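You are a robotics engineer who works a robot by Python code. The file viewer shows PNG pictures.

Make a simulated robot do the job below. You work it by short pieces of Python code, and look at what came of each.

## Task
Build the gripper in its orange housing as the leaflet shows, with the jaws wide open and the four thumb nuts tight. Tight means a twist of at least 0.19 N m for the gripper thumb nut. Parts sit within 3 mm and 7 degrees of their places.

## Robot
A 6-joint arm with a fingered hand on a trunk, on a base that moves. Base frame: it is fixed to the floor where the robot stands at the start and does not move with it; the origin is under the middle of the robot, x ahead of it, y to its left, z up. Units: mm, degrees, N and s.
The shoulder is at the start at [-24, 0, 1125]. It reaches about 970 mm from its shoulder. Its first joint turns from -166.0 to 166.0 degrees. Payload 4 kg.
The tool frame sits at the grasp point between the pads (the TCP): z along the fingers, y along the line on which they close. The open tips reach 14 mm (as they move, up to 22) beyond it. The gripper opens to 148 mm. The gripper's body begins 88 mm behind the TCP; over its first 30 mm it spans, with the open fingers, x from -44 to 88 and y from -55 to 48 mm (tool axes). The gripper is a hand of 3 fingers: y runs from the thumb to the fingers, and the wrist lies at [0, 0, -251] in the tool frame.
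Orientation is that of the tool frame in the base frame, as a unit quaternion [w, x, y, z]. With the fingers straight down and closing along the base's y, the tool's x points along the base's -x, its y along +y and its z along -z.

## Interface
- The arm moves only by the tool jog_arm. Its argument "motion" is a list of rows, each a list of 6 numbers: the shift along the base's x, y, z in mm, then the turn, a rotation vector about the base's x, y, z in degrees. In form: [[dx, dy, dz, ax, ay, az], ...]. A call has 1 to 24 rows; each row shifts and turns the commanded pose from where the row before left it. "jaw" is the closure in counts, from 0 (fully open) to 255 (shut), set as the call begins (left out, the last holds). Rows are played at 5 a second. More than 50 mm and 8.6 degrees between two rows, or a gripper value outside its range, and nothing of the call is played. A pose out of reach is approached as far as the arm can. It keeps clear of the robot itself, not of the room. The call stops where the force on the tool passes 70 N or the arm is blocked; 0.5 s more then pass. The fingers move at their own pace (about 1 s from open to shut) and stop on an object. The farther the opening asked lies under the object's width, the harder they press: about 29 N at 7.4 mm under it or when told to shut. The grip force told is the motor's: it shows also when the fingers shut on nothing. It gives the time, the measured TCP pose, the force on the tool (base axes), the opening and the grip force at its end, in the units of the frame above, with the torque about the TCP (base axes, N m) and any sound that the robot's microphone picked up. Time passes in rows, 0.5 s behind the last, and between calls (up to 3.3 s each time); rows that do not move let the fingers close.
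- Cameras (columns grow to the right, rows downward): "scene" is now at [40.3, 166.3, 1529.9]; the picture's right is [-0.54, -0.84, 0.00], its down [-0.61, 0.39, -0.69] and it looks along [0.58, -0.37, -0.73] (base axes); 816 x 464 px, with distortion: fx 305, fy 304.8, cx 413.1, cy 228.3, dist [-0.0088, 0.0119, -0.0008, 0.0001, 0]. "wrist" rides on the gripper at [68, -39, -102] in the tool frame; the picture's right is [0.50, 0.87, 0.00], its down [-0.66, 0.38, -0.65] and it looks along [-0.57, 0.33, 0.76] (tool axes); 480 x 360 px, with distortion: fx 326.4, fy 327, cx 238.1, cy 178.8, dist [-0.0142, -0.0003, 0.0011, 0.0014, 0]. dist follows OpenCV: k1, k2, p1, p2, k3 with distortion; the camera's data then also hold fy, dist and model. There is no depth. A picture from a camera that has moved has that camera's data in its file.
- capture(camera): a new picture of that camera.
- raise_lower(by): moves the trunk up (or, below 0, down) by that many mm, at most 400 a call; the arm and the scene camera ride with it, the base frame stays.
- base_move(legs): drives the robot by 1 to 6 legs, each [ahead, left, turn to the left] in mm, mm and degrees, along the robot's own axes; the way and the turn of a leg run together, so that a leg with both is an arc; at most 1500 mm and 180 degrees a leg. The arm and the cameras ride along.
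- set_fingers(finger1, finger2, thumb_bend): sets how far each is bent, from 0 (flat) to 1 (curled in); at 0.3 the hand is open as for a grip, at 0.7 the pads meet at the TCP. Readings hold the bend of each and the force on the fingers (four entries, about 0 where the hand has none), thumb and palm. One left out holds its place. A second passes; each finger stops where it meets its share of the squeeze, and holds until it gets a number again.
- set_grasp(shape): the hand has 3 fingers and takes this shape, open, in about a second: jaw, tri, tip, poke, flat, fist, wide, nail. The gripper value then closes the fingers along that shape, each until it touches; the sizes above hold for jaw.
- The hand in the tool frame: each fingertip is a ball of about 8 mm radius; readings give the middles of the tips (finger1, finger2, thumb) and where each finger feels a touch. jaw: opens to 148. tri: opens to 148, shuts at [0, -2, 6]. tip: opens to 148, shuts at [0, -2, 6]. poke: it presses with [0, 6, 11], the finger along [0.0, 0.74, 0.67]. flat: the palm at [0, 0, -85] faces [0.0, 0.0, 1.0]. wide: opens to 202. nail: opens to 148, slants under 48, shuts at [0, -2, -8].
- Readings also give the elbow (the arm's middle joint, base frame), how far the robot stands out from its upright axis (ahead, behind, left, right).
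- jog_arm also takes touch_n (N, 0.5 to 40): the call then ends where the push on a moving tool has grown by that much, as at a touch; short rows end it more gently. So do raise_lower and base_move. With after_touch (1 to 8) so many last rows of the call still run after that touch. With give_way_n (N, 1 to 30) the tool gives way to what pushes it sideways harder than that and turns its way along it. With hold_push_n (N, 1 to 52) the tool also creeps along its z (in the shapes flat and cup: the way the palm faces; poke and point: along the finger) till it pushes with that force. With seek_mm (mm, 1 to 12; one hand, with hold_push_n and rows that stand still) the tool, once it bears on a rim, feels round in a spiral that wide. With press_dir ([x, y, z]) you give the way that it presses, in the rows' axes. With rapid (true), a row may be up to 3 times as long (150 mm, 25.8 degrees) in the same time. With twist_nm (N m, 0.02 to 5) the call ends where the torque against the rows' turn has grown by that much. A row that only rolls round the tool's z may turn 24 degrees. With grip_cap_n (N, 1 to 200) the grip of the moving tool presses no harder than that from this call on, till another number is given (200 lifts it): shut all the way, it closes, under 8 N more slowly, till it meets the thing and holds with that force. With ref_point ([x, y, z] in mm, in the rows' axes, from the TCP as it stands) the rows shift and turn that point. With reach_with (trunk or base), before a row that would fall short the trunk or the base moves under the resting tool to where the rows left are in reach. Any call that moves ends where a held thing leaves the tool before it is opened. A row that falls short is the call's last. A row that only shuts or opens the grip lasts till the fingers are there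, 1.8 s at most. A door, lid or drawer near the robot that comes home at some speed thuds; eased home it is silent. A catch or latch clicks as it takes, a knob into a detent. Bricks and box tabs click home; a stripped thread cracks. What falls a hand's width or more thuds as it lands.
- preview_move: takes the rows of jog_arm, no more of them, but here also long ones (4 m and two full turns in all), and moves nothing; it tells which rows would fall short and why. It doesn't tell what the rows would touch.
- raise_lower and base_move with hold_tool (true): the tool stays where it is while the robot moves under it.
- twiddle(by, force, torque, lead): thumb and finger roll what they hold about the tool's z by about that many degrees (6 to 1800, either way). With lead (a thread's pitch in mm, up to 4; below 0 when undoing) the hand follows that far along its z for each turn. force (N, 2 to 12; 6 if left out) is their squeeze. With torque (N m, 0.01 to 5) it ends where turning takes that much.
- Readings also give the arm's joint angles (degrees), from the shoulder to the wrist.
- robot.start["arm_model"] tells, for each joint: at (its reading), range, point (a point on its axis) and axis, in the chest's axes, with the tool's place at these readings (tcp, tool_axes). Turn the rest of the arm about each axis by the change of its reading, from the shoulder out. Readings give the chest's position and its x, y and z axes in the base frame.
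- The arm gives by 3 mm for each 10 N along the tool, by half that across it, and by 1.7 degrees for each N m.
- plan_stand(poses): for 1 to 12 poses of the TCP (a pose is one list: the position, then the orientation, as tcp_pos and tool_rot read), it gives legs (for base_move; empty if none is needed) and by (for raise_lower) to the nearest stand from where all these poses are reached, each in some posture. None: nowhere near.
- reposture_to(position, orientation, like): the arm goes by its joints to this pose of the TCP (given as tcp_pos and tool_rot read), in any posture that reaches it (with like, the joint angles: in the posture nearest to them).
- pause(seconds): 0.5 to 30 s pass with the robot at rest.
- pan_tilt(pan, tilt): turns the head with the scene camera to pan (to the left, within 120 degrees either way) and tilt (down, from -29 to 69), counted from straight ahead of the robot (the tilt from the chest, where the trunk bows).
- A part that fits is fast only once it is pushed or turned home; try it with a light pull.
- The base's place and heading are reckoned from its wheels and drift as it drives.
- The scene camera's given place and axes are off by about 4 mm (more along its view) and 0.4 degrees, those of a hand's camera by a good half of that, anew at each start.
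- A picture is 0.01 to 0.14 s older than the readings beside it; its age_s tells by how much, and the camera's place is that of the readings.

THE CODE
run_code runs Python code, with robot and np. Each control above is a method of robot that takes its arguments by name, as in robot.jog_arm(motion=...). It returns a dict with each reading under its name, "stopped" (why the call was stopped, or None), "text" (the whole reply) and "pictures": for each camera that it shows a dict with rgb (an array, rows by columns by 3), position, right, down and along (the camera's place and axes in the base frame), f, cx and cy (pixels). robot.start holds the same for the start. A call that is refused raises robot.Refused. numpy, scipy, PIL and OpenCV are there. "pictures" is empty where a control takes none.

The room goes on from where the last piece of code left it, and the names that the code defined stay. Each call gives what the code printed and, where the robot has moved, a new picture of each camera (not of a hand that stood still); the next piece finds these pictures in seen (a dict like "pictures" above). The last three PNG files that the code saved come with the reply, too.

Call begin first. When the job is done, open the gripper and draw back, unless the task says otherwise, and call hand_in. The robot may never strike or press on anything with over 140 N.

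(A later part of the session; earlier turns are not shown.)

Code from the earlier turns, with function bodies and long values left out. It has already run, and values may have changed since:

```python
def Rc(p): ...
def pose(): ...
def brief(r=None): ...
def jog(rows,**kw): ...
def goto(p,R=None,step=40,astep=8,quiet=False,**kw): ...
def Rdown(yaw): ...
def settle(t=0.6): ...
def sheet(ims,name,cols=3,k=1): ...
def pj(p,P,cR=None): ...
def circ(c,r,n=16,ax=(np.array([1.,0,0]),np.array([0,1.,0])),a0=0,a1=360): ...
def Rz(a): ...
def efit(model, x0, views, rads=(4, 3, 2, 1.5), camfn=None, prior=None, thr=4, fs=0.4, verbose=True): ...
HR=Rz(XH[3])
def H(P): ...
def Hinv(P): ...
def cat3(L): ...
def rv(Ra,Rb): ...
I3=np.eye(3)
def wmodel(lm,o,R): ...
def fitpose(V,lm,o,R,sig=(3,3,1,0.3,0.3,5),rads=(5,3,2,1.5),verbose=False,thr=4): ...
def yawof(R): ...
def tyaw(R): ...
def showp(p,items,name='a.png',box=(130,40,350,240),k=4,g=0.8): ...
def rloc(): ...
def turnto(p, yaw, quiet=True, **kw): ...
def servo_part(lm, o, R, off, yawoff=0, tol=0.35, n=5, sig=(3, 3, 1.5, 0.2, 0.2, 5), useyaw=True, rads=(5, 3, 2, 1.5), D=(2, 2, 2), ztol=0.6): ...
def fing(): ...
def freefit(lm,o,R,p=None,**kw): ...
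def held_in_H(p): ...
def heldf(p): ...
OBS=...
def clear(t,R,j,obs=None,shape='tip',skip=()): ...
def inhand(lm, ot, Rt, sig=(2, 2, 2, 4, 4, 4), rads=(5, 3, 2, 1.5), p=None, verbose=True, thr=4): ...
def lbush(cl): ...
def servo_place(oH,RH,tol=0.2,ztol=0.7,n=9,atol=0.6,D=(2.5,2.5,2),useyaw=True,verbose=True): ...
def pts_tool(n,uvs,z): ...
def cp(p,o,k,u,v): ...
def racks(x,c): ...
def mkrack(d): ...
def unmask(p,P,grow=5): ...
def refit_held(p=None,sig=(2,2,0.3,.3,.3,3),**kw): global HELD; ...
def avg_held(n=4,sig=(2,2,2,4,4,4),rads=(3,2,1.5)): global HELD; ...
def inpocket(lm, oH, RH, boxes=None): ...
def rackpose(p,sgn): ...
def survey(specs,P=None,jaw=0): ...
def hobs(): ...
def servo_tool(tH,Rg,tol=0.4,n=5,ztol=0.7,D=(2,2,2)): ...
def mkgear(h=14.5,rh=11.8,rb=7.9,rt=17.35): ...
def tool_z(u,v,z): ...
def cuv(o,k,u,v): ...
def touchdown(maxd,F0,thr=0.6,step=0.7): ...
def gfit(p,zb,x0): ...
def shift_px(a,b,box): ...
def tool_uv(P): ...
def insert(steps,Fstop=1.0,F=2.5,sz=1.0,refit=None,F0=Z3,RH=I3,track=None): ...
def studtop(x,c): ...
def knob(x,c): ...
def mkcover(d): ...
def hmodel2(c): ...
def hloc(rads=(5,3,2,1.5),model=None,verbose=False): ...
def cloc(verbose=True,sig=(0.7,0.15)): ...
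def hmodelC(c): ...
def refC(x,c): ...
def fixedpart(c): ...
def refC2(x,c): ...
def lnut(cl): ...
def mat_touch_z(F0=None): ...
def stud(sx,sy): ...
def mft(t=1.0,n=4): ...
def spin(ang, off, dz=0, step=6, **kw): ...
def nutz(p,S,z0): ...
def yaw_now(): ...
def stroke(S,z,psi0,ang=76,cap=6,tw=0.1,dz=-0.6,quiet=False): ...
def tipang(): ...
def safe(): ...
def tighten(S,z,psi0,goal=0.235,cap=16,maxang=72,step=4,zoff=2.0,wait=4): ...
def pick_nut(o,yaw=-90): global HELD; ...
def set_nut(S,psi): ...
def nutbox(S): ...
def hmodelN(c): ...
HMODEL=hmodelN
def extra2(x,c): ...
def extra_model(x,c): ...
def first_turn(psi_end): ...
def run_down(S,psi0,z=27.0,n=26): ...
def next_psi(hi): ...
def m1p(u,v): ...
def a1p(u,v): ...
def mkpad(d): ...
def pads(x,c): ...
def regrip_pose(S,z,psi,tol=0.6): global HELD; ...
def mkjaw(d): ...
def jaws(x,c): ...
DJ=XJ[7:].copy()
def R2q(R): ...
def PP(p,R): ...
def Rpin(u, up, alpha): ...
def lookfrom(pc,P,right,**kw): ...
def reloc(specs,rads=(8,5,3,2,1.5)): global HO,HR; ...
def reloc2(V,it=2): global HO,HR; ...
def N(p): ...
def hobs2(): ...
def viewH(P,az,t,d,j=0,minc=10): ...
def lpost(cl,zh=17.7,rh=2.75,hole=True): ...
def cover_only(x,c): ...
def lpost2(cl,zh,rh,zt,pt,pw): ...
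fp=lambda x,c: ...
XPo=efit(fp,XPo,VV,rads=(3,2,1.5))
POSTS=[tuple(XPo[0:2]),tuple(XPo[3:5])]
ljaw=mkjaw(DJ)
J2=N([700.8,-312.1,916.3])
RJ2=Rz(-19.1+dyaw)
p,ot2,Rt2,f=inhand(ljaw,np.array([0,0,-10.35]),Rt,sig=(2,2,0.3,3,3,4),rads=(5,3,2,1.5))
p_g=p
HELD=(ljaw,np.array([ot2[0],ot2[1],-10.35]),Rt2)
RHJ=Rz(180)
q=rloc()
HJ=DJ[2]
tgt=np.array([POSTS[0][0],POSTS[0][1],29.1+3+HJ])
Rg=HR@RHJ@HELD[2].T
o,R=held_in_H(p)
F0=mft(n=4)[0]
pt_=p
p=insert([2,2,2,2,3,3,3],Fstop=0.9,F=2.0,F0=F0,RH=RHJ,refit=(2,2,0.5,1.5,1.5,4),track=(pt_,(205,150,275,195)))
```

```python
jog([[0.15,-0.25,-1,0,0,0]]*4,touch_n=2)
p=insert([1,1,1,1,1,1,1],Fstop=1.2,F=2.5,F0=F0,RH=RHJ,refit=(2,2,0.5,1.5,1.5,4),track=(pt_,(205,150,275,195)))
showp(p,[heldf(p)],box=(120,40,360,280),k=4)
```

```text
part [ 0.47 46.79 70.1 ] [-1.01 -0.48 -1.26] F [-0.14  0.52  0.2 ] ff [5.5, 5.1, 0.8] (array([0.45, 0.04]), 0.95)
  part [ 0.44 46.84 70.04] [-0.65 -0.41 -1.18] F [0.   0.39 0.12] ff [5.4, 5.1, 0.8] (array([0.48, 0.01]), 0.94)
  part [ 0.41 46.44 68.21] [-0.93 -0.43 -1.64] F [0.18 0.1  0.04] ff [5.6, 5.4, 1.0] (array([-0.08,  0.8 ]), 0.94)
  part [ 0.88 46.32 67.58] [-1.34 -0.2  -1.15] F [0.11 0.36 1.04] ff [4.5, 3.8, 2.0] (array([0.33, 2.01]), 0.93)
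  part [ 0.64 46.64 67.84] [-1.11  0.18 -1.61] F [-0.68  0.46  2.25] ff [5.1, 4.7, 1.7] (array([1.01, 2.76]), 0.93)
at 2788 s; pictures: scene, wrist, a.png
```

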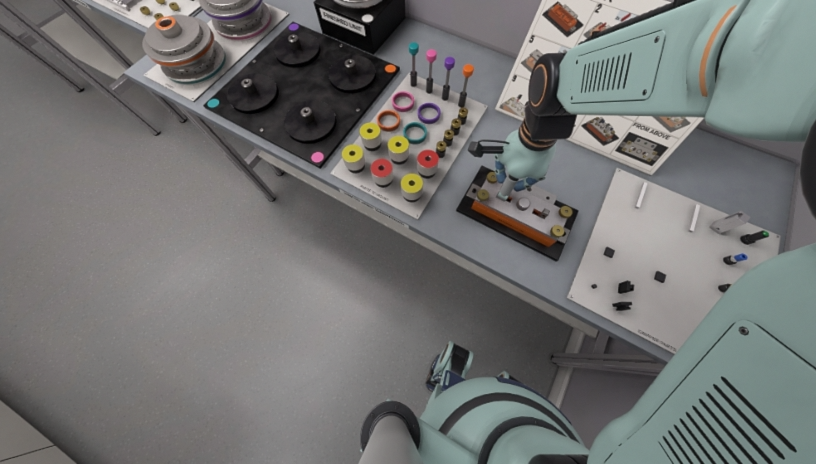

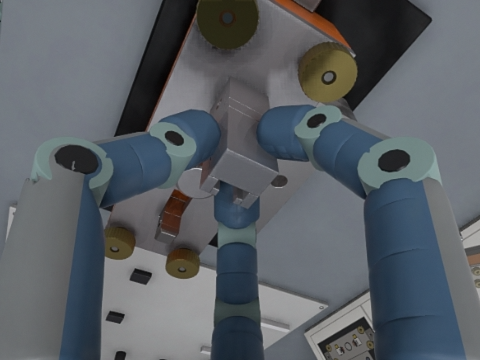

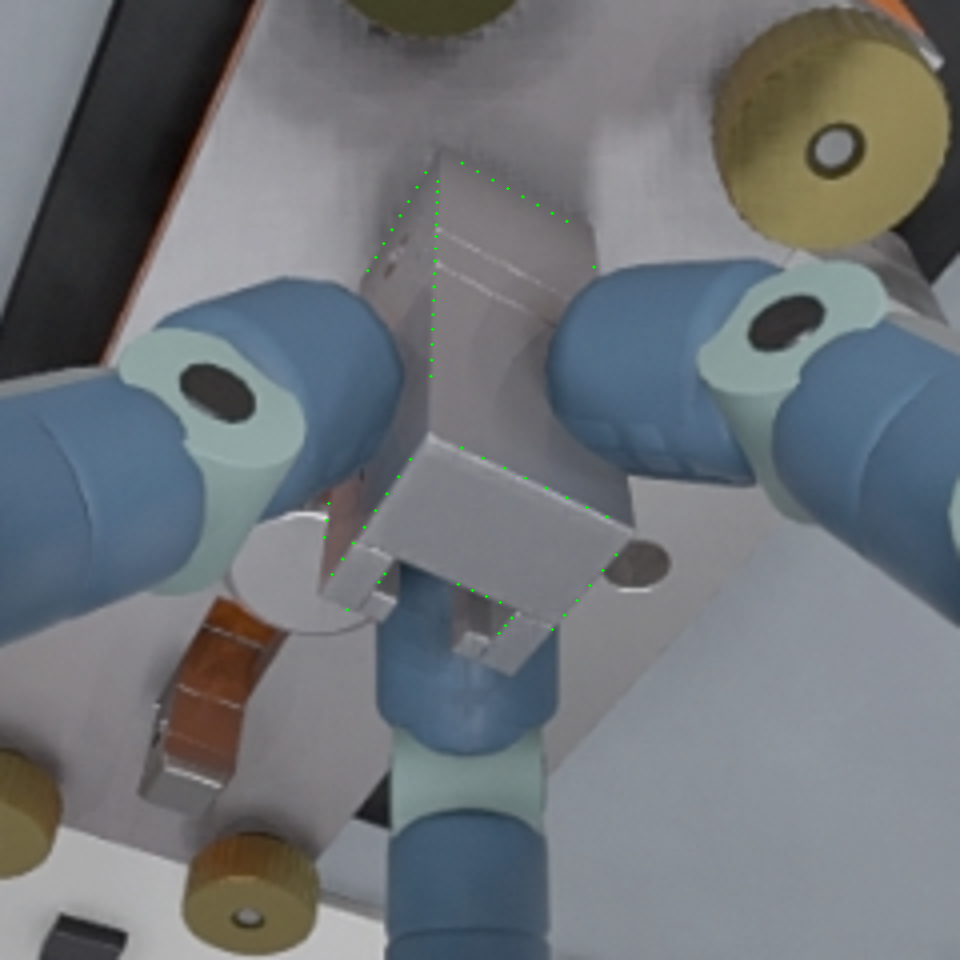

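```python
fing()
jog([[0,0,1.2,0,0,0]]); jog([[0]*6]*4,jaw=170); settle(); HELD=None; JON=[1]
jog([[0,0,10,0,0,0]]*6,touch_n=3); jog([[0,0,10,0,0,0]]*2,jaw=0); settle(); brief()
ADD=[([-11,36.5,8],[11,58.5,68])]
JV=[viewH(*s) for s in [([0,47,30],-60,35,230),([0,47,25],-20,50,235),([0,20,25],0,55,245)]]
def ljawh(cl,zh=-49.2,rh=3.0,yh=0):
    L=[ljaw(cl)]
    if abs(cl[0])>40: L.append(circ([DJ[0]*np.sign(cl[0]),yh,zh],rh,14,ax=(np.array([0,1.,0]),np.array([0,0,1.]))))
    return cat3(L)
oJ1,RJ1=fitpose(JV,ljaw,H([0,47.3,68]),HR@RHJ,sig=(2,2,2,2,2,3),rads=(4,3,2,1.5),verbose=True); print(Hinv(oJ1),rv(HR.T@RJ1,RHJ))
ims=[]
for p in JV:
    u,v=pj(p,H([0,47,38]))[0].astype(int); ims.append(showp(p,[wmodel(ljawh,oJ1,RJ1)],None,box=(u-50,v-70,u+50,v+70),k=6))
sheet(ims,'a.png',cols=3)
```

```text
op 23.2 gf 4.6 ff [5.1, 4.7, 0.1, 0.0, 1.7, 0.0] tips [[15.2, 9.4, 5.1], [-14.4, 8.7, 4.1], [-0.3, -15.5, 5.2]] touch [[11.2, 9.1, 5.2], [-10.8, 9.2, 5.6], [0.0, -10.2, 4.9]]
t 2795.5 p [ 500.8  145.3 1038.8] z [-0.008, 0.0, -1.0] y [1.0, -0.025, -0.008] F [0.2, -0.4, 0.1] T [0.01, 0.0, -0.01] op 148.3 gf 0.0 stop None
  med|res| [0.18, 0.18, 0.16] n [86, 97, 101]
[ 0.4  46.68 68.  ] [ 0.1   0.2  -1.38]
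at 2801 s; pictures: scene, wrist, a.png
```

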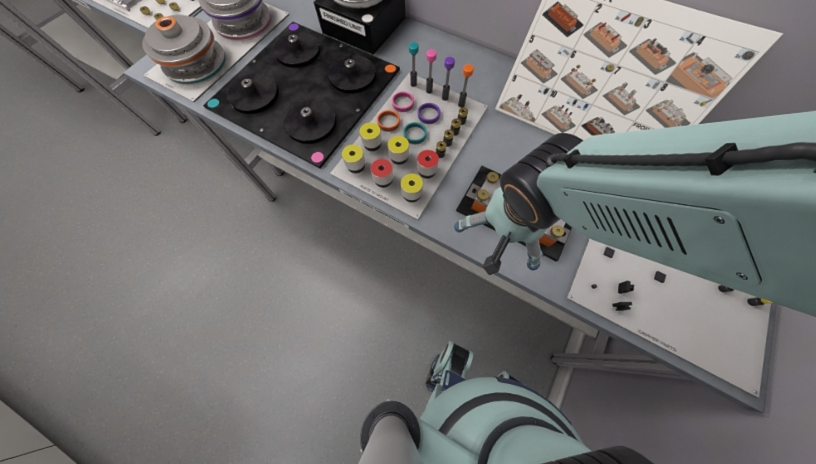

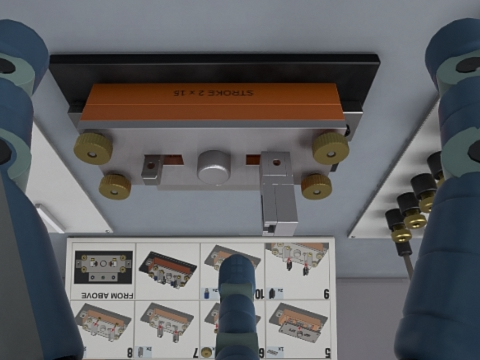

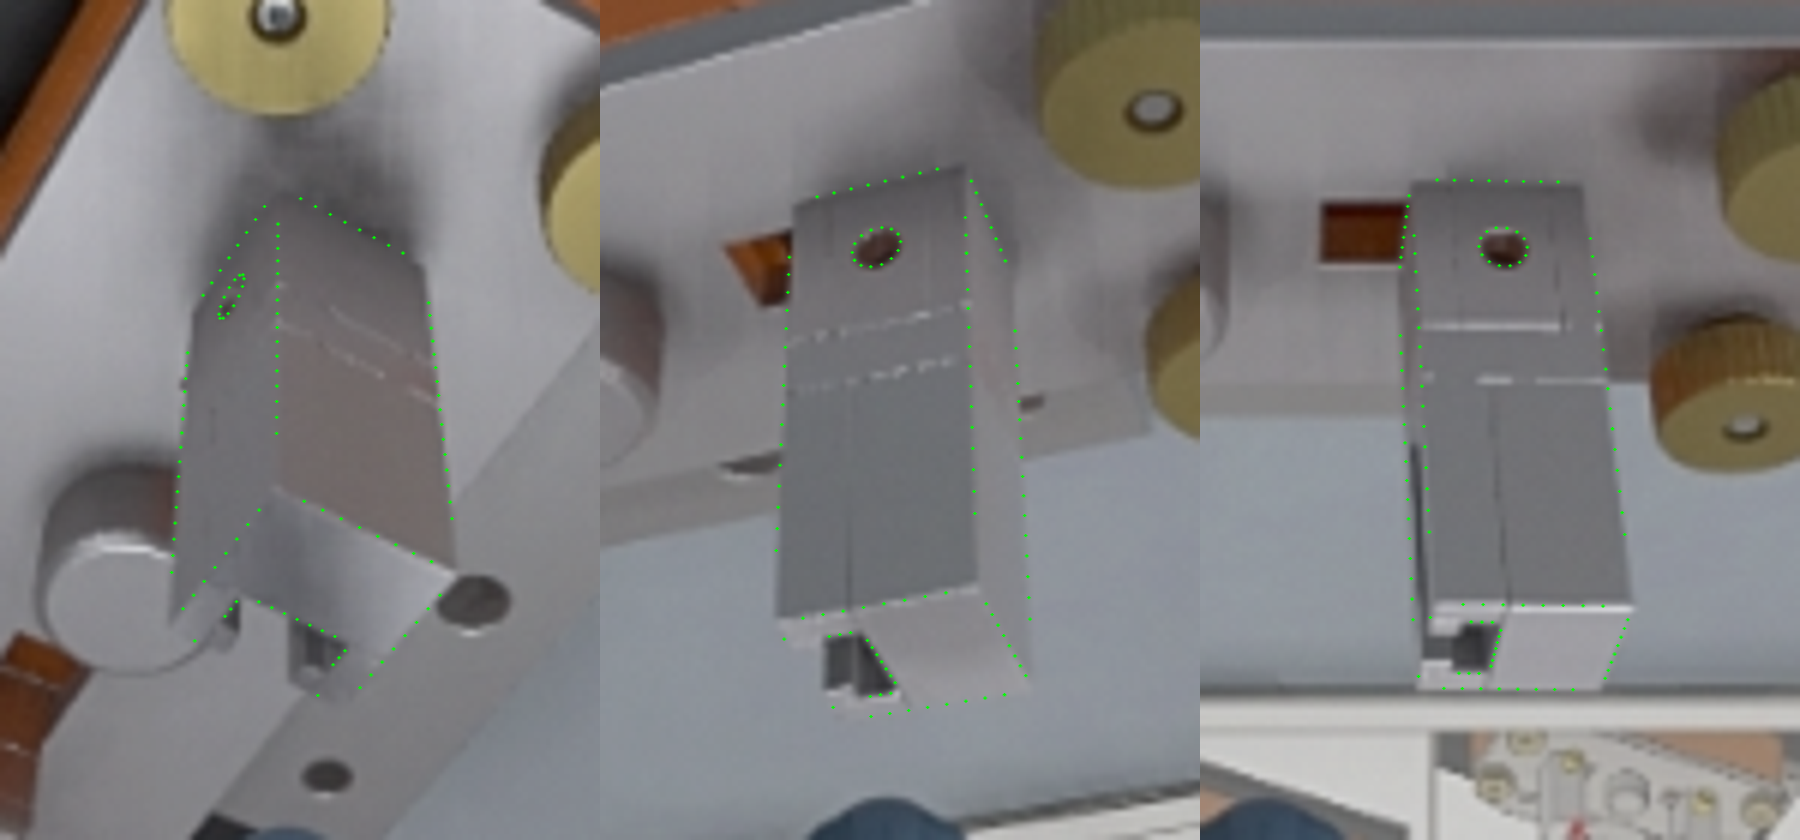

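```python
x=efit(lambda x,c: wmodel(lambda cl:lpost2(cl,*XPo[6:]),H([x[0],x[1],0]),HR@Rz(x[2]))(c),XPo[3:6],JV,rads=(3,2,1.5)); print(x); POSTS[1]=(x[0],x[1])
OBS.pop('jaw1',None)
p0,_=pose(); goto([p0[0],p0[1],1040],None,quiet=True); goto([520,0,1040],Rdown(-90),quiet=True)
turnto(J2+[0,0,75],-150,jaw=120); settle(); pa=rloc()
r=turnto(J2+[0,0,45],-109); settle(); pb=rloc()
J2,RJ2=fitpose([pa,pb],ljaw,J2,RJ2,sig=(3,3,1.5,.1,.1,4),verbose=True); print(J2,yawof(RJ2))
Rg=Rdown(yawof(RJ2)-90); print(clear(J2-Rg@np.array([0,0,-10]),Rg,165,skip=('jaw2',)))
sheet([showp(p,[wmodel(ljaw,J2,RJ2)],None,box=(160,0,320,180),k=5) for p in (pa,pb)],'a.png',cols=2)
```

```text
med|res| [0.17, 0.15, 0.09] n [47, 54, 56]
[ -0.26 -47.18   0.36]
  med|res| [0.4, 0.4] n [91, 70]
[ 699.48 -312.18  914.49] -20.560777278522515
(4.7, 'green')
at 2809 s; pictures: scene, wrist, a.png
```

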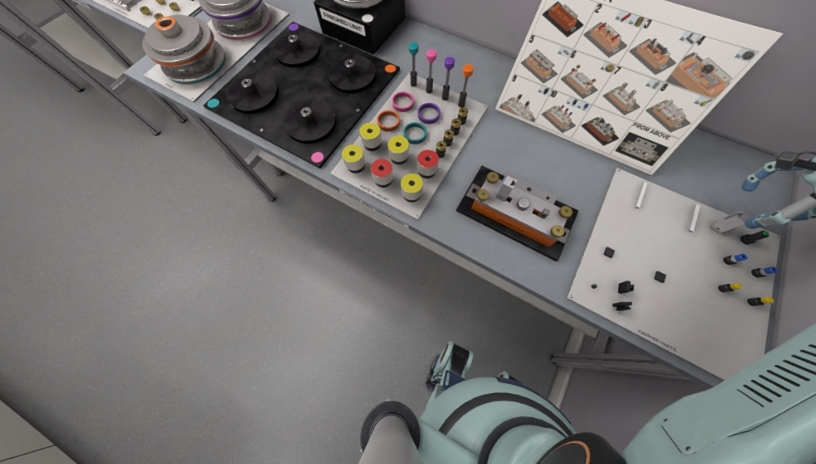

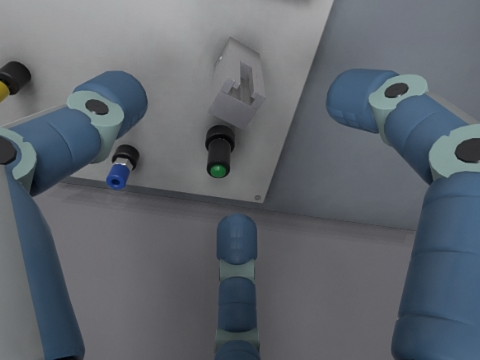

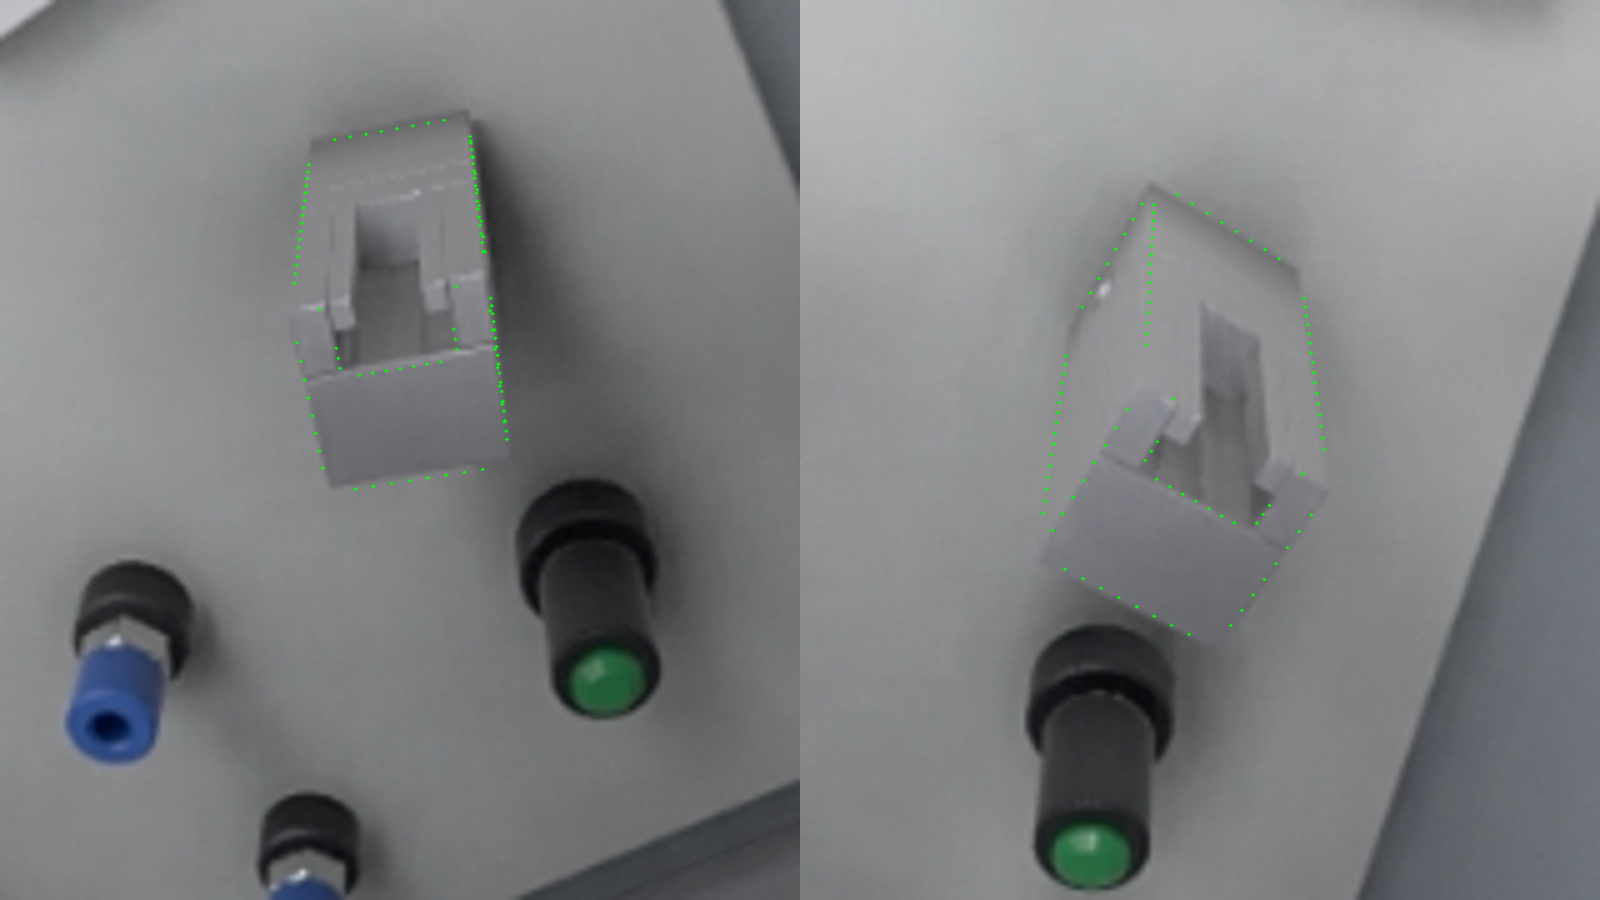

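```python
OFFJ=np.array([-0.2,-0.3,-7.5])
print(clear(J2-Rg@OFFJ,Rg,180,skip=('jaw2',)))
jog([[0]*6]*3,jaw=180)
r=goto(J2-Rg@OFFJ+[0,0,28],Rg,step=15,touch_n=4); settle()
p,J2,RJ2=freefit(ljaw,J2,RJ2); Rg=Rdown(yawof(RJ2)-90)
r=goto(pose()[0]+(J2-Rg@OFFJ-p['t']),Rg,step=5,touch_n=3); settle()
p,J2,RJ2=servo_part(ljaw,J2,RJ2,OFFJ,yawoff=-90,rads=(3,2,1.5),n=7,tol=0.45,ztol=1.0)
showp(p,[wmodel(ljaw,J2,RJ2)],box=(120,40,360,280),k=4)
```

```text
(9.3, 'green')
t 2812.1 p [ 701.  -312.5  935.8] z [-0.001, 0.002, -1.0] y [0.936, -0.352, -0.002] F [0.2, 0.1, -0.6] T [-0.01, -0.01, 0.01] op 41.8 gf 0.0 stop None
 free [ 700.41 -311.88  915.71] -18.3 in tool [ 0.43  0.05 18.14] tcp [ 700.9 -312.5  936. ] [ 700.23 -312.31  933.85]
t 2814.4 p [ 701.  -312.9  909.7] z [-0.0, -0.003, -1.0] y [0.949, -0.316, 0.0] F [0.1, 1.0, -0.3] T [0.02, -0.01, -0.02] op 41.8 gf 0.1 stop None
 servo [ 699.21 -311.11  915.88] -18.4 d [ 0.43  0.14 -0.06] a [0. 0. 0.]
 servo [ 699.19 -311.13  915.86] -18.6 d [ 0.01 -0.18  0.42] a [0. 0. 0.]
at 2816 s; pictures: scene, wrist, a.png
```

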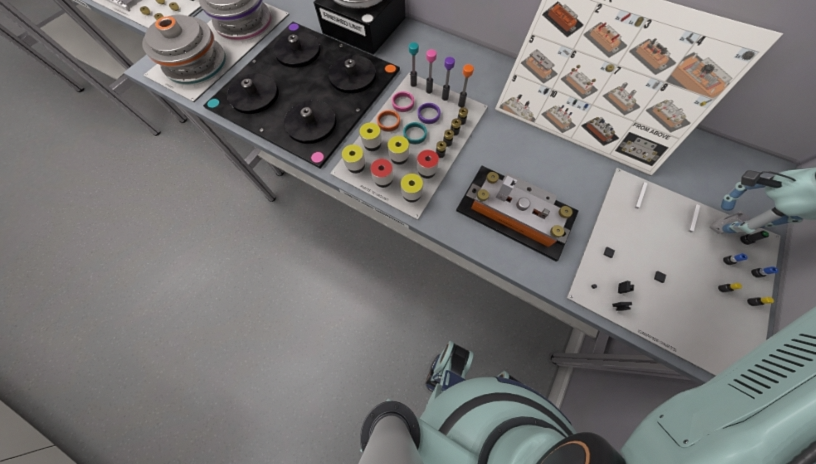

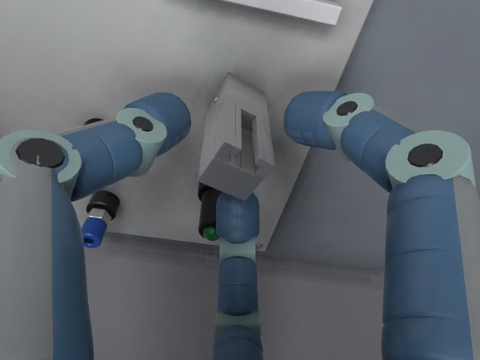

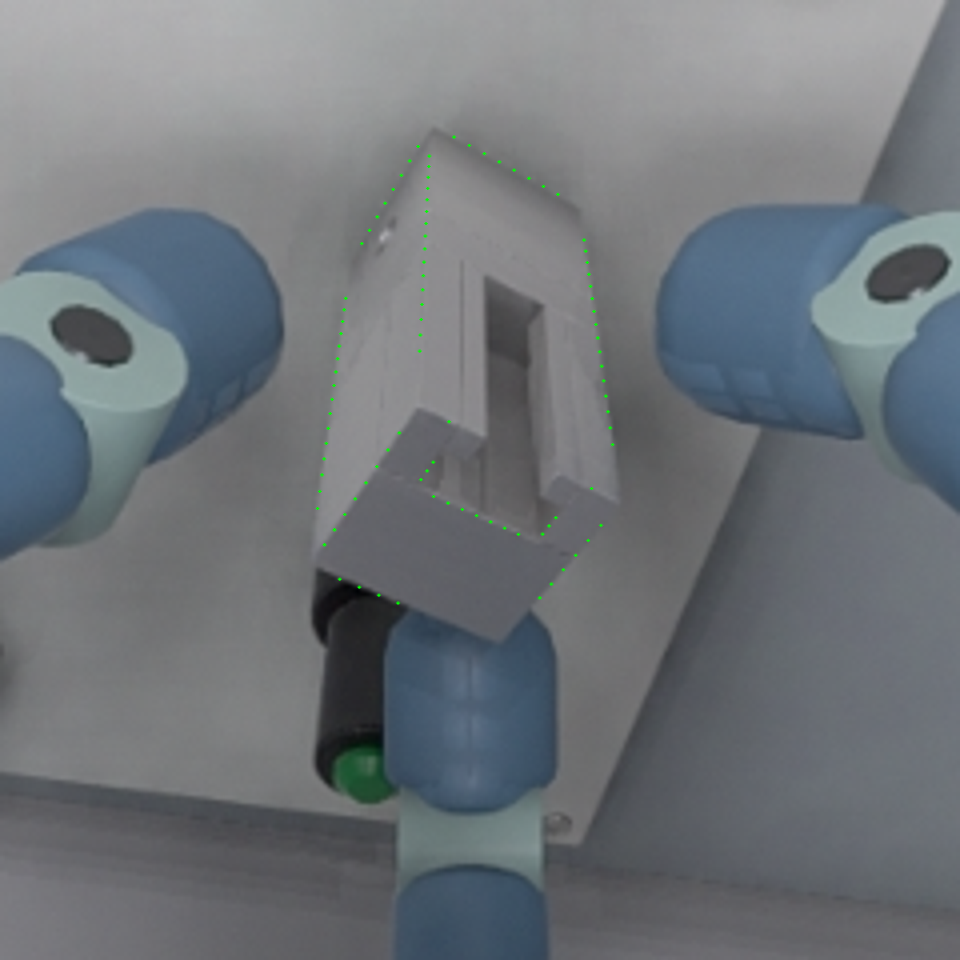

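```python
ot=(J2-p['t'])@p['R']; Rt=p['R'].T@RJ2; F0,T0=mft(n=4); print(ot); p_before=p
jog([[0]*6]*3,jaw=198); jog([[0]*6]*5,jaw=255,grip_cap_n=5); settle(3.0); fing()
p,ot2,Rt2,f=inhand(ljaw,ot+[0,0.7,0],Rt,sig=(2,2,0.1,3,3,4),rads=(5,3,2,1.5)); p_g=p
HELD=(ljaw,ot2,Rt2)
jog([[0,0,1,0,0,0]]*5); F,T_=mft(); print(F-F0); fing()
q=rloc(); print(shift_px(p_g,q,(205,150,275,195)))
p=refit_held(sig=(2,2,0.1,3,3,4)); showp(p,[heldf(p)],box=(120,40,360,280),k=4)
```

```text
[-0.37 -0.23 -7.92]
   op 21.1 gf 5.4 ff [4.1, 4.2, 0.0, 0.0, 2.5, 0.0] tips [[16.6, 8.9, 4.9], [-17.1, 9.1, 6.9], [0.1, -16.4, 4.5]] touch [[11.1, 8.6, 5.7], [-10.5, 9.2, 6.5], [0.2, -10.3, 6.0]]
  med|res| [0.3] n [56]
 in hand [-0.14  1.71 -7.94] rot vs before [-1.31  0.18 -1.8 ] part z in tool [-0.009, -0.017, -1.0]
[ 0.11 -0.06 -0.57]
   op 21.8 gf 4.8 ff [4.5, 4.7, 0.0, 0.0, 2.1, 0.0] tips [[17.7, 9.3, 6.5], [-17.0, 9.5, 5.5], [0.1, -16.4, 4.5]] touch [[10.6, 9.0, 4.6], [-11.4, 10.4, 5.4], [-0.2, -8.8, 5.7]]
(array([1.22, 0.47]), 0.95)
  med|res| [0.25] n [57]
 in hand [-0.05  2.23 -8.  ] rot vs before [ 0.3  -1.42  1.39] part z in tool [0.016, -0.012, -1.0]
at 2828 s; pictures: scene, wrist, a.png
```

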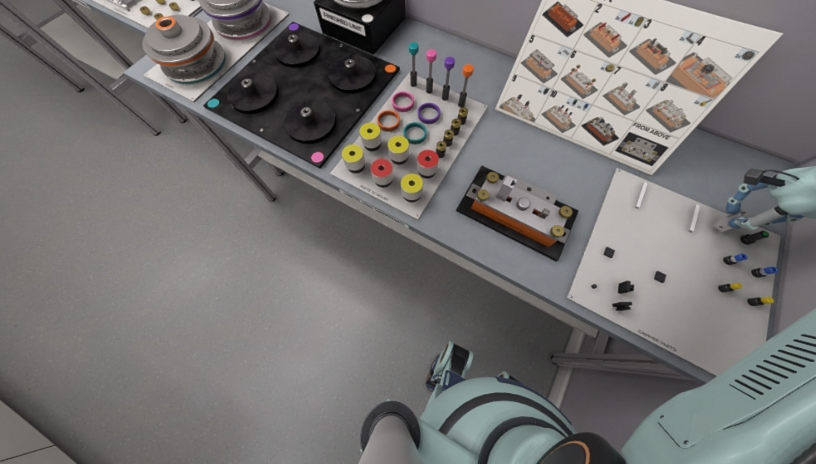

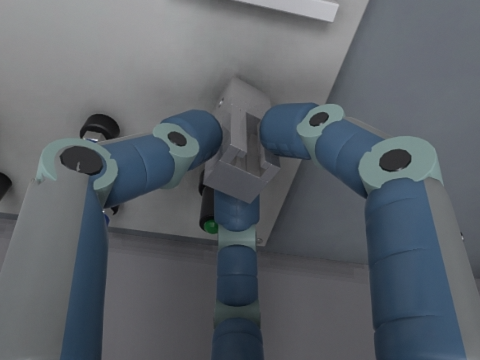

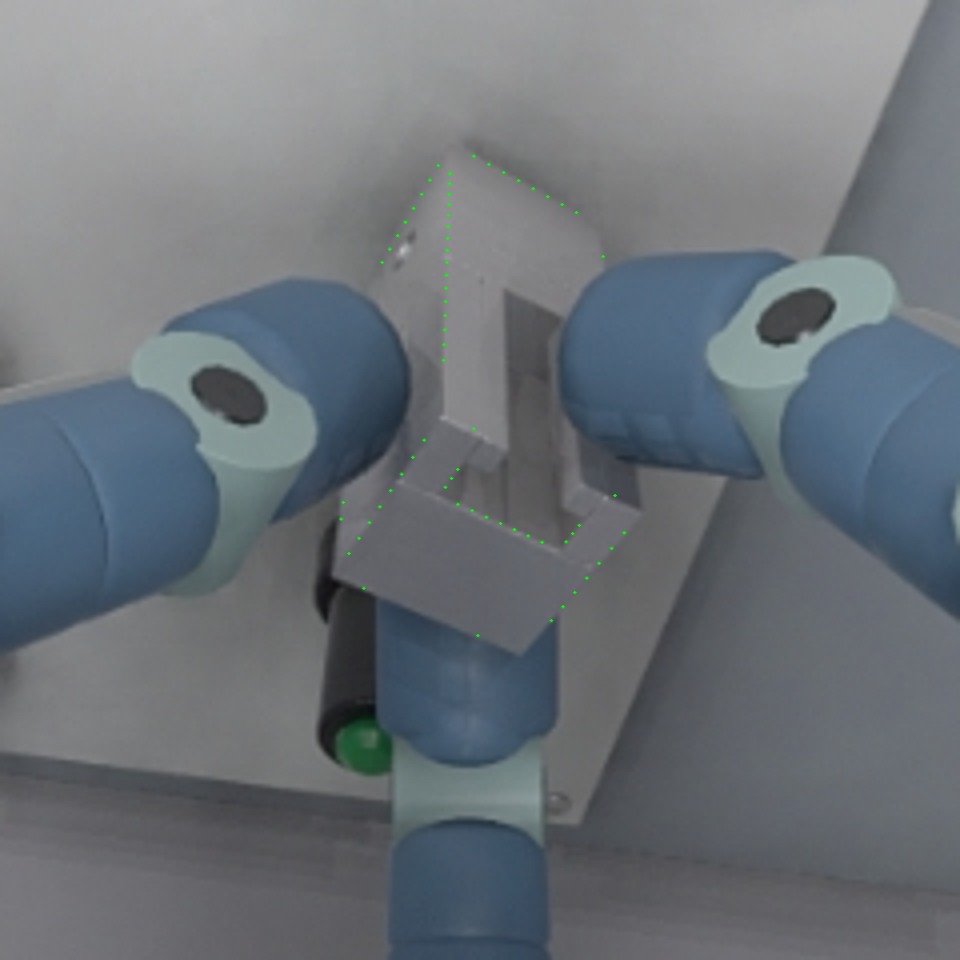

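```python
jog([[0,0,8,0,0,0]]*13); brief()
RHJ=I3.copy(); Rg=HR@RHJ@HELD[2].T
goto(H([POSTS[1][0]-42,POSTS[1][1]-10,118])-Rg@HELD[1],Rg,step=25,astep=5); settle(); fing()
q=rloc(); print(shift_px(p_g,q,(205,150,275,195)))
p=refit_held(sig=(2,2,0.05,1.5,1.5,4)); im1=showp(p,[heldf(p)],None,box=(120,40,360,280),k=4)
tgt=np.array([POSTS[1][0],POSTS[1][1],29.1+3+HJ]); Rg=HR@RHJ@HELD[2].T
goto(H(tgt+[0,0,10])-Rg@HELD[1],Rg,step=15,quiet=True); settle()
p=servo_place(tgt+[0,0,8],RHJ,tol=0.5,n=3)
goto(pose()[0]-[0,0,8],None,step=4,quiet=True,touch_n=2); settle()
avg_held(2,sig=(2,2,0.05,1.5,1.5,4))
p=servo_place(tgt,RHJ,tol=0.2,D=(2.5,2.5,2))
refit_held(p,sig=(2,2,0.05,1.5,1.5,4)); o,R=held_in_H(p); print(o,rv(R,RHJ),'bottom',o+R@[0,0,-HJ])
sheet([im1,showp(p,[heldf(p),HMODEL],None,box=(80,0,400,320),k=3)],'a.png',cols=2)
```

```text
t 2830.9 p [ 699.8 -311.7 1018.9] z [0.001, -0.002, -1.0] y [0.949, -0.316, 0.002] F [-0.6, 0.2, -0.3] T [0.01, -0.02, 0.0] op 20.6 gf 4.9 stop None
t 2835.0 p [ 456.2   44.5 1013.5] z [-0.007, 0.013, -1.0] y [1.0, -0.008, -0.007] F [-0.7, 0.4, -0.1] T [-0.02, 0.0, 0.02] op 20.8 gf 5.2 stop None
   op 20.8 gf 4.2 ff [4.9, 5.0, 0.0, 0.0, 1.6, 0.0] tips [[16.4, 9.1, 5.7], [-16.4, 10.9, 5.4], [-0.5, -14.5, 5.7]] touch [[11.3, 8.7, 5.7], [-11.3, 10.4, 6.3], [-0.2, -9.1, 5.2]]
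(array([8.26, 3.11]), 0.43)
  med|res| [0.18] n [62]
 in hand [ 0.17  2.59 -8.01] rot vs before [ 1.42  0.89 -0.32] part z in tool [0.0, 0.013, -1.0]
 place err [-0.21 -0.17  0.46] ang [-0.27  0.42  0.03] [1.13, 0.27]
 held [-0.16  2.35 -8.05] z [0.006, 0.013, -1.0] x [0.001, 1.0, 0.013] sd [0.   0.   0.01] [0.01 0.   0.01]
 place err [ 0.09  0.05 -0.27] ang [0.33 0.02 0.1 ] [1.13, 0.82, 0.49, 0.1]
  med|res| [0.16] n [66]
 in hand [ 0.    2.05 -8.06] rot vs before [-0.68 -0.02 -0.91] part z in tool [0.006, 0.001, -1.0]
[ -0.64 -47.06  92.05] [-0.37 -0.7   0.81] bottom [  0.1  -47.44  32.39]
at 2845 s; pictures: scene, wrist, a.png
```

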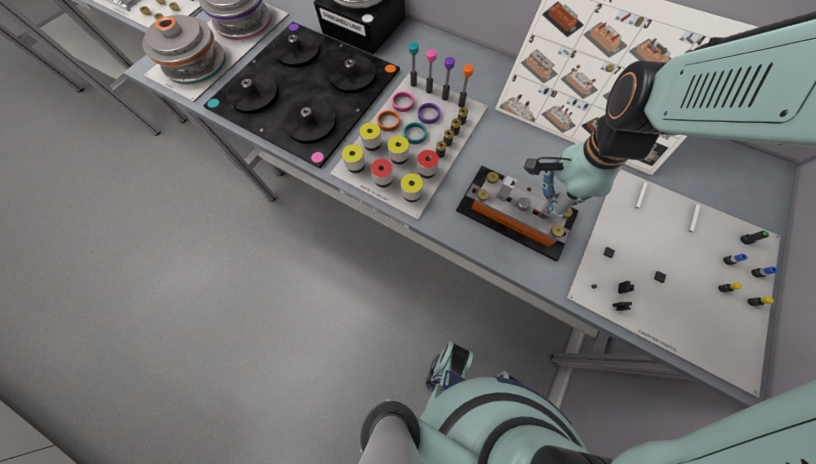

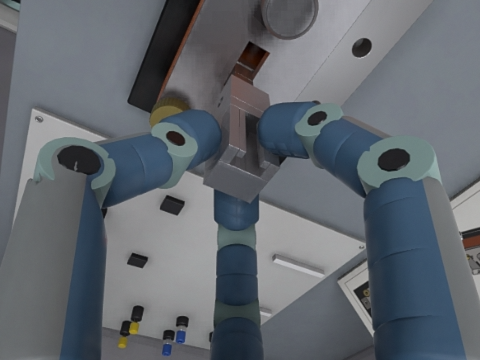

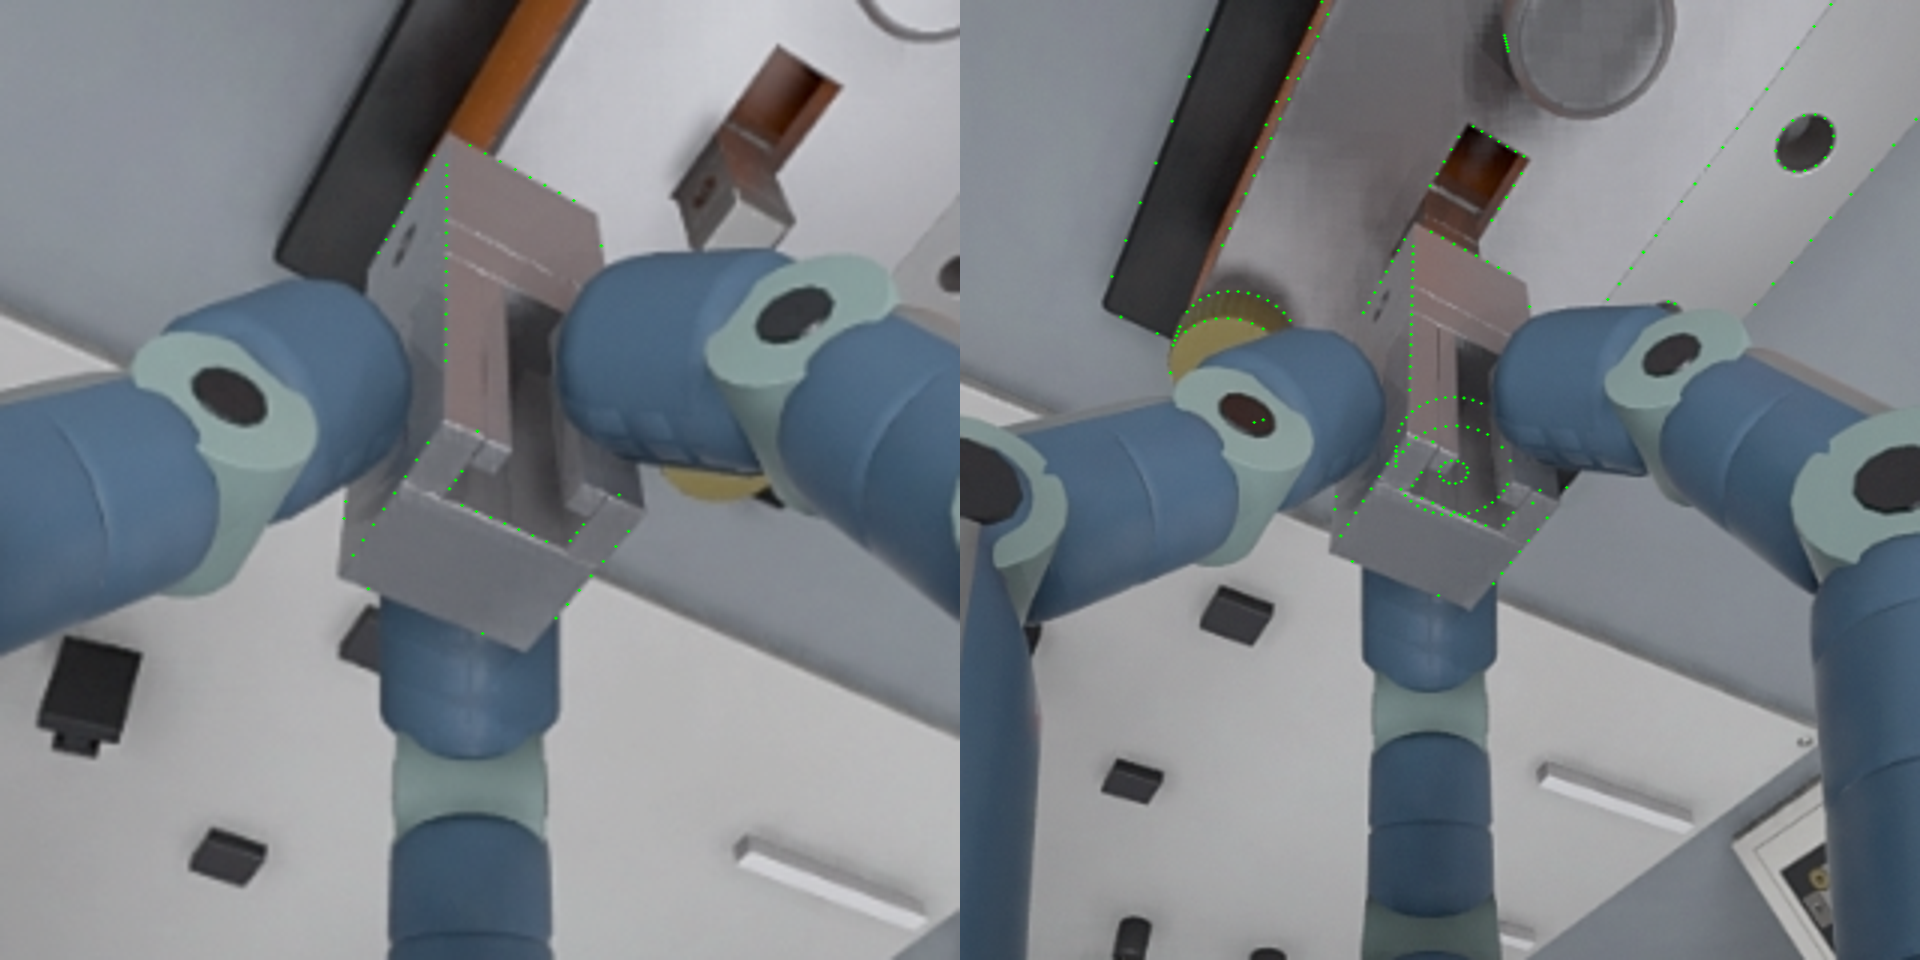

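```python
F0=mft(n=4)[0]; print(F0); pt_=p
p=insert([3,2,2,3,3,3,3],Fstop=0.9,F=2.0,F0=F0,RH=RHJ,refit=(2,2,0.3,1.5,1.5,4),track=(pt_,(205,150,275,195)))
showp(p,[heldf(p)],box=(120,40,360,280),k=4)
```

```text
[-0.1   0.09 -0.68]
  part [ -0.78 -46.73  89.15] [-0.82 -1.11 -0.11] F [ 0.06  0.14 -0.01] ff [5.3, 5.3, 1.2] (array([-0.19,  0.19]), 0.98)
  part [ -0.83 -46.77  87.41] [-0.2  -0.84  0.22] F [-0.13 -0.08  0.05] ff [4.9, 5.0, 1.4] (array([0.03, 0.61]), 0.97)
  part [ -0.98 -46.64  85.72] [-0.38 -0.93  0.14] F [ 0.21 -0.21  0.01] ff [4.8, 5.0, 1.3] (array([0.05, 0.55]), 0.97)
  part [ -1.04 -46.32  82.48] [-0.75 -0.75  1.32] F [ 0.15 -0.04  0.  ] ff [5.0, 5.0, 1.5] (array([ 0.02, -0.06]), 0.96)
  part [ -0.79 -46.41  79.26] [-0.43 -0.67  0.5 ] F [-0.1   0.03  0.29] ff [5.6, 5.5, 1.3] (array([-0.08,  0.63]), 0.92)
  part [ -0.79 -46.33  76.5 ] [-0.49 -0.68  0.48] F [ 0.12 -0.13  0.34] ff [5.4, 5.4, 1.3] (array([-0.22,  0.81]), 0.84)
  part [ -0.81 -46.37  73.69] [-0.46 -0.68  0.36] F [ 0.08 -0.21  0.08] ff [5.5, 5.5, 1.3] (array([-0.22,  0.66]), 0.77)
at 2860 s; pictures: scene, wrist, a.png
```

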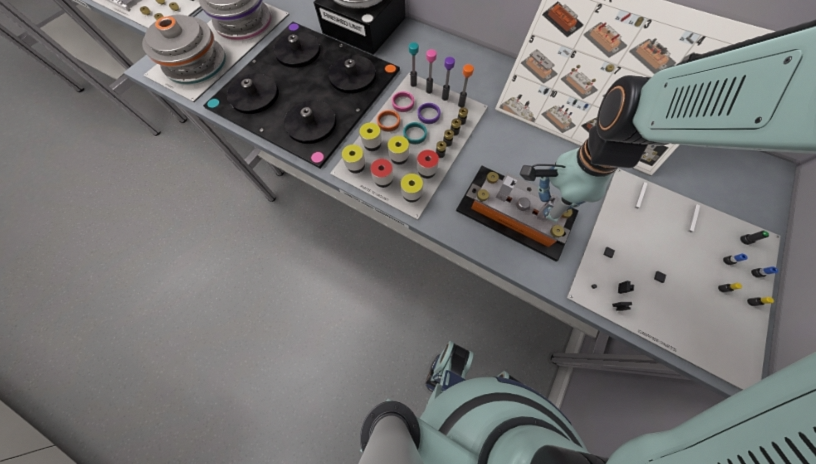

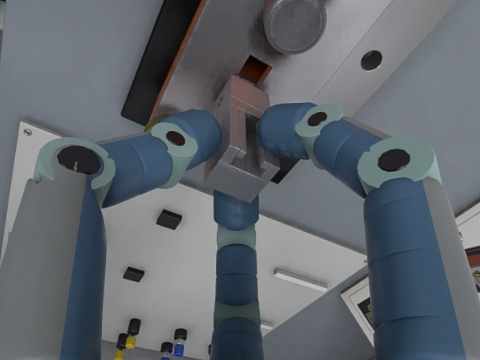

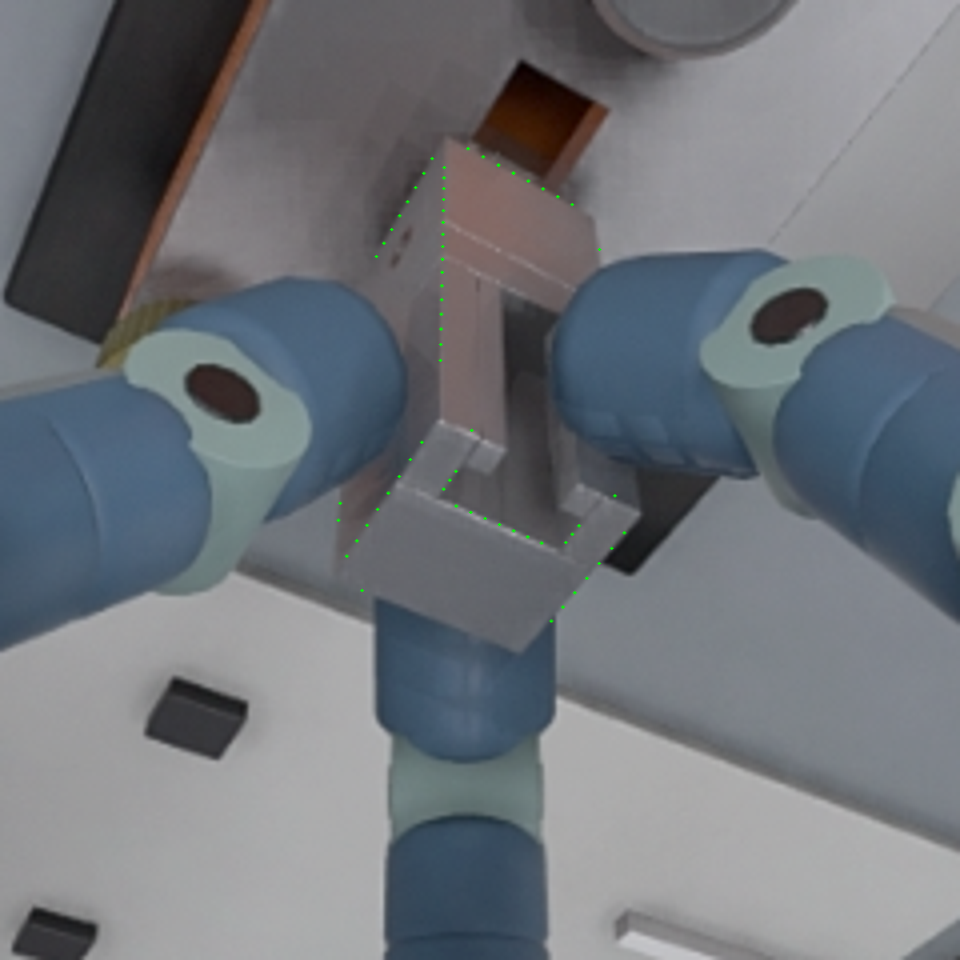

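```python
jog([[0.1,-0.12,-1,0,0,0]]*3,touch_n=2)
p=insert([1,1,1,1,1,1,1],Fstop=0.9,F=2.5,F0=F0,RH=RHJ,refit=(2,2,0.5,1.5,1.5,4),track=(pt_,(205,150,275,195)))
o,R=held_in_H(p); assert o[2]<69.2
jog([[0,0,0.8,0,0,0]]); jog([[0]*6]*4,jaw=175); settle(); HELD=None; JON=[1,-1]
jog([[0,0,10,0,0,0]]*6,touch_n=3); jog([[0,0,10,0,0,0]]*2,jaw=0); settle(); brief()
ADD=[([-11,36.5,8],[11,58.5,68]),([-11,-58.5,8],[11,-36.5,68])]
JV=[viewH(*s) for s in [([0,-10,30],-60,35,250),([0,0,25],-25,50,245),([0,0,25],0,55,245),([0,0,25],20,50,245)]]
oJ1,RJ1=fitpose(JV,ljaw,oJ1,RJ1,sig=(2,2,2,2,2,3),rads=(3,2,1.5),verbose=True); print(Hinv(oJ1),rv(HR.T@RJ1,Rz(180)))
oJ2,RJ2=fitpose(JV,ljaw,H([0,-47,68]),HR,sig=(2,2,2,2,2,3),rads=(4,3,2,1.5),verbose=True); print(Hinv(oJ2),rv(HR.T@RJ2,I3))
HOLES={}
for s,oj,Rj in((1,oJ1,RJ1),(-1,oJ2,RJ2)):
    xf=Hinv(oj+Rj@[s*DJ[0],0,-49])[0]
    f=lambda x,c: (lambda m:(H(m[0]),m[1]@HR.T))(circ([xf,x[0],x[1]],x[2],18,ax=(np.array([0,1.,0]),np.array([0,0,1.]))))
    x=efit(f,[s*47,19,2.9],JV[1:],rads=(3,2,1.5)); print(s,xf,x); HOLES[s]=np.array([xf,x[0],x[1]])
ims=[]
for p in JV[1:]:
  for s in(1,-1):
    u,v=pj(p,H(HOLES[s]))[0].astype(int); ims.append(showp(p,[wmodel(ljaw,oJ1,RJ1),wmodel(ljaw,oJ2,RJ2)],None,box=(u-25,v-25,u+25,v+25),k=10))
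sheet(ims,'a.png',cols=3)
```

```text
part [ -1.61 -46.19  69.96] [-0.78 -1.13  0.18] F [-0.25  0.03  0.12] ff [5.3, 5.3, 1.6] (array([-0.63, -0.23]), 0.72)
  part [ -1.61 -46.03  69.11] [-0.69 -0.9   0.38] F [ 0.11 -0.28  0.1 ] ff [3.6, 3.8, 1.8] (array([-0.7 , -0.33]), 0.69)
  part [ -0.51 -46.39  68.61] [-0.47 -0.28 -0.2 ] F [ 0.33 -0.04  1.28] ff [3.8, 4.0, 1.7] (array([0.09, 1.01]), 0.69)
t 2873.1 p [ 497.8   52.6 1043.4] z [0.013, -0.001, -1.0] y [1.0, -0.006, 0.013] F [-0.4, -0.2, -0.1] T [0.01, -0.02, 0.01] op 147.8 gf 0.0 stop None
  med|res| [0.15, 0.17, 0.19, 0.15] n [92, 95, 88, 94]
[ 0.21 46.69 68.08] [ 0.12 -0.05 -1.37]
  med|res| [0.18, 0.16, 0.21, 0.19] n [99, 102, 79, 95]
[  0.1  -47.15  67.96] [-0.31  0.   -0.13]
  med|res| [0.09, 0.1, 0.19] n [18, 18, 18]
1 -10.603494727251205 [47.2  19.38  2.63]
  med|res| [0.12, 0.07, 0.09] n [18, 18, 18]
-1 -10.761788884928356 [-47.12  19.24   2.69]
at 2880 s; pictures: scene, wrist, a.png
```

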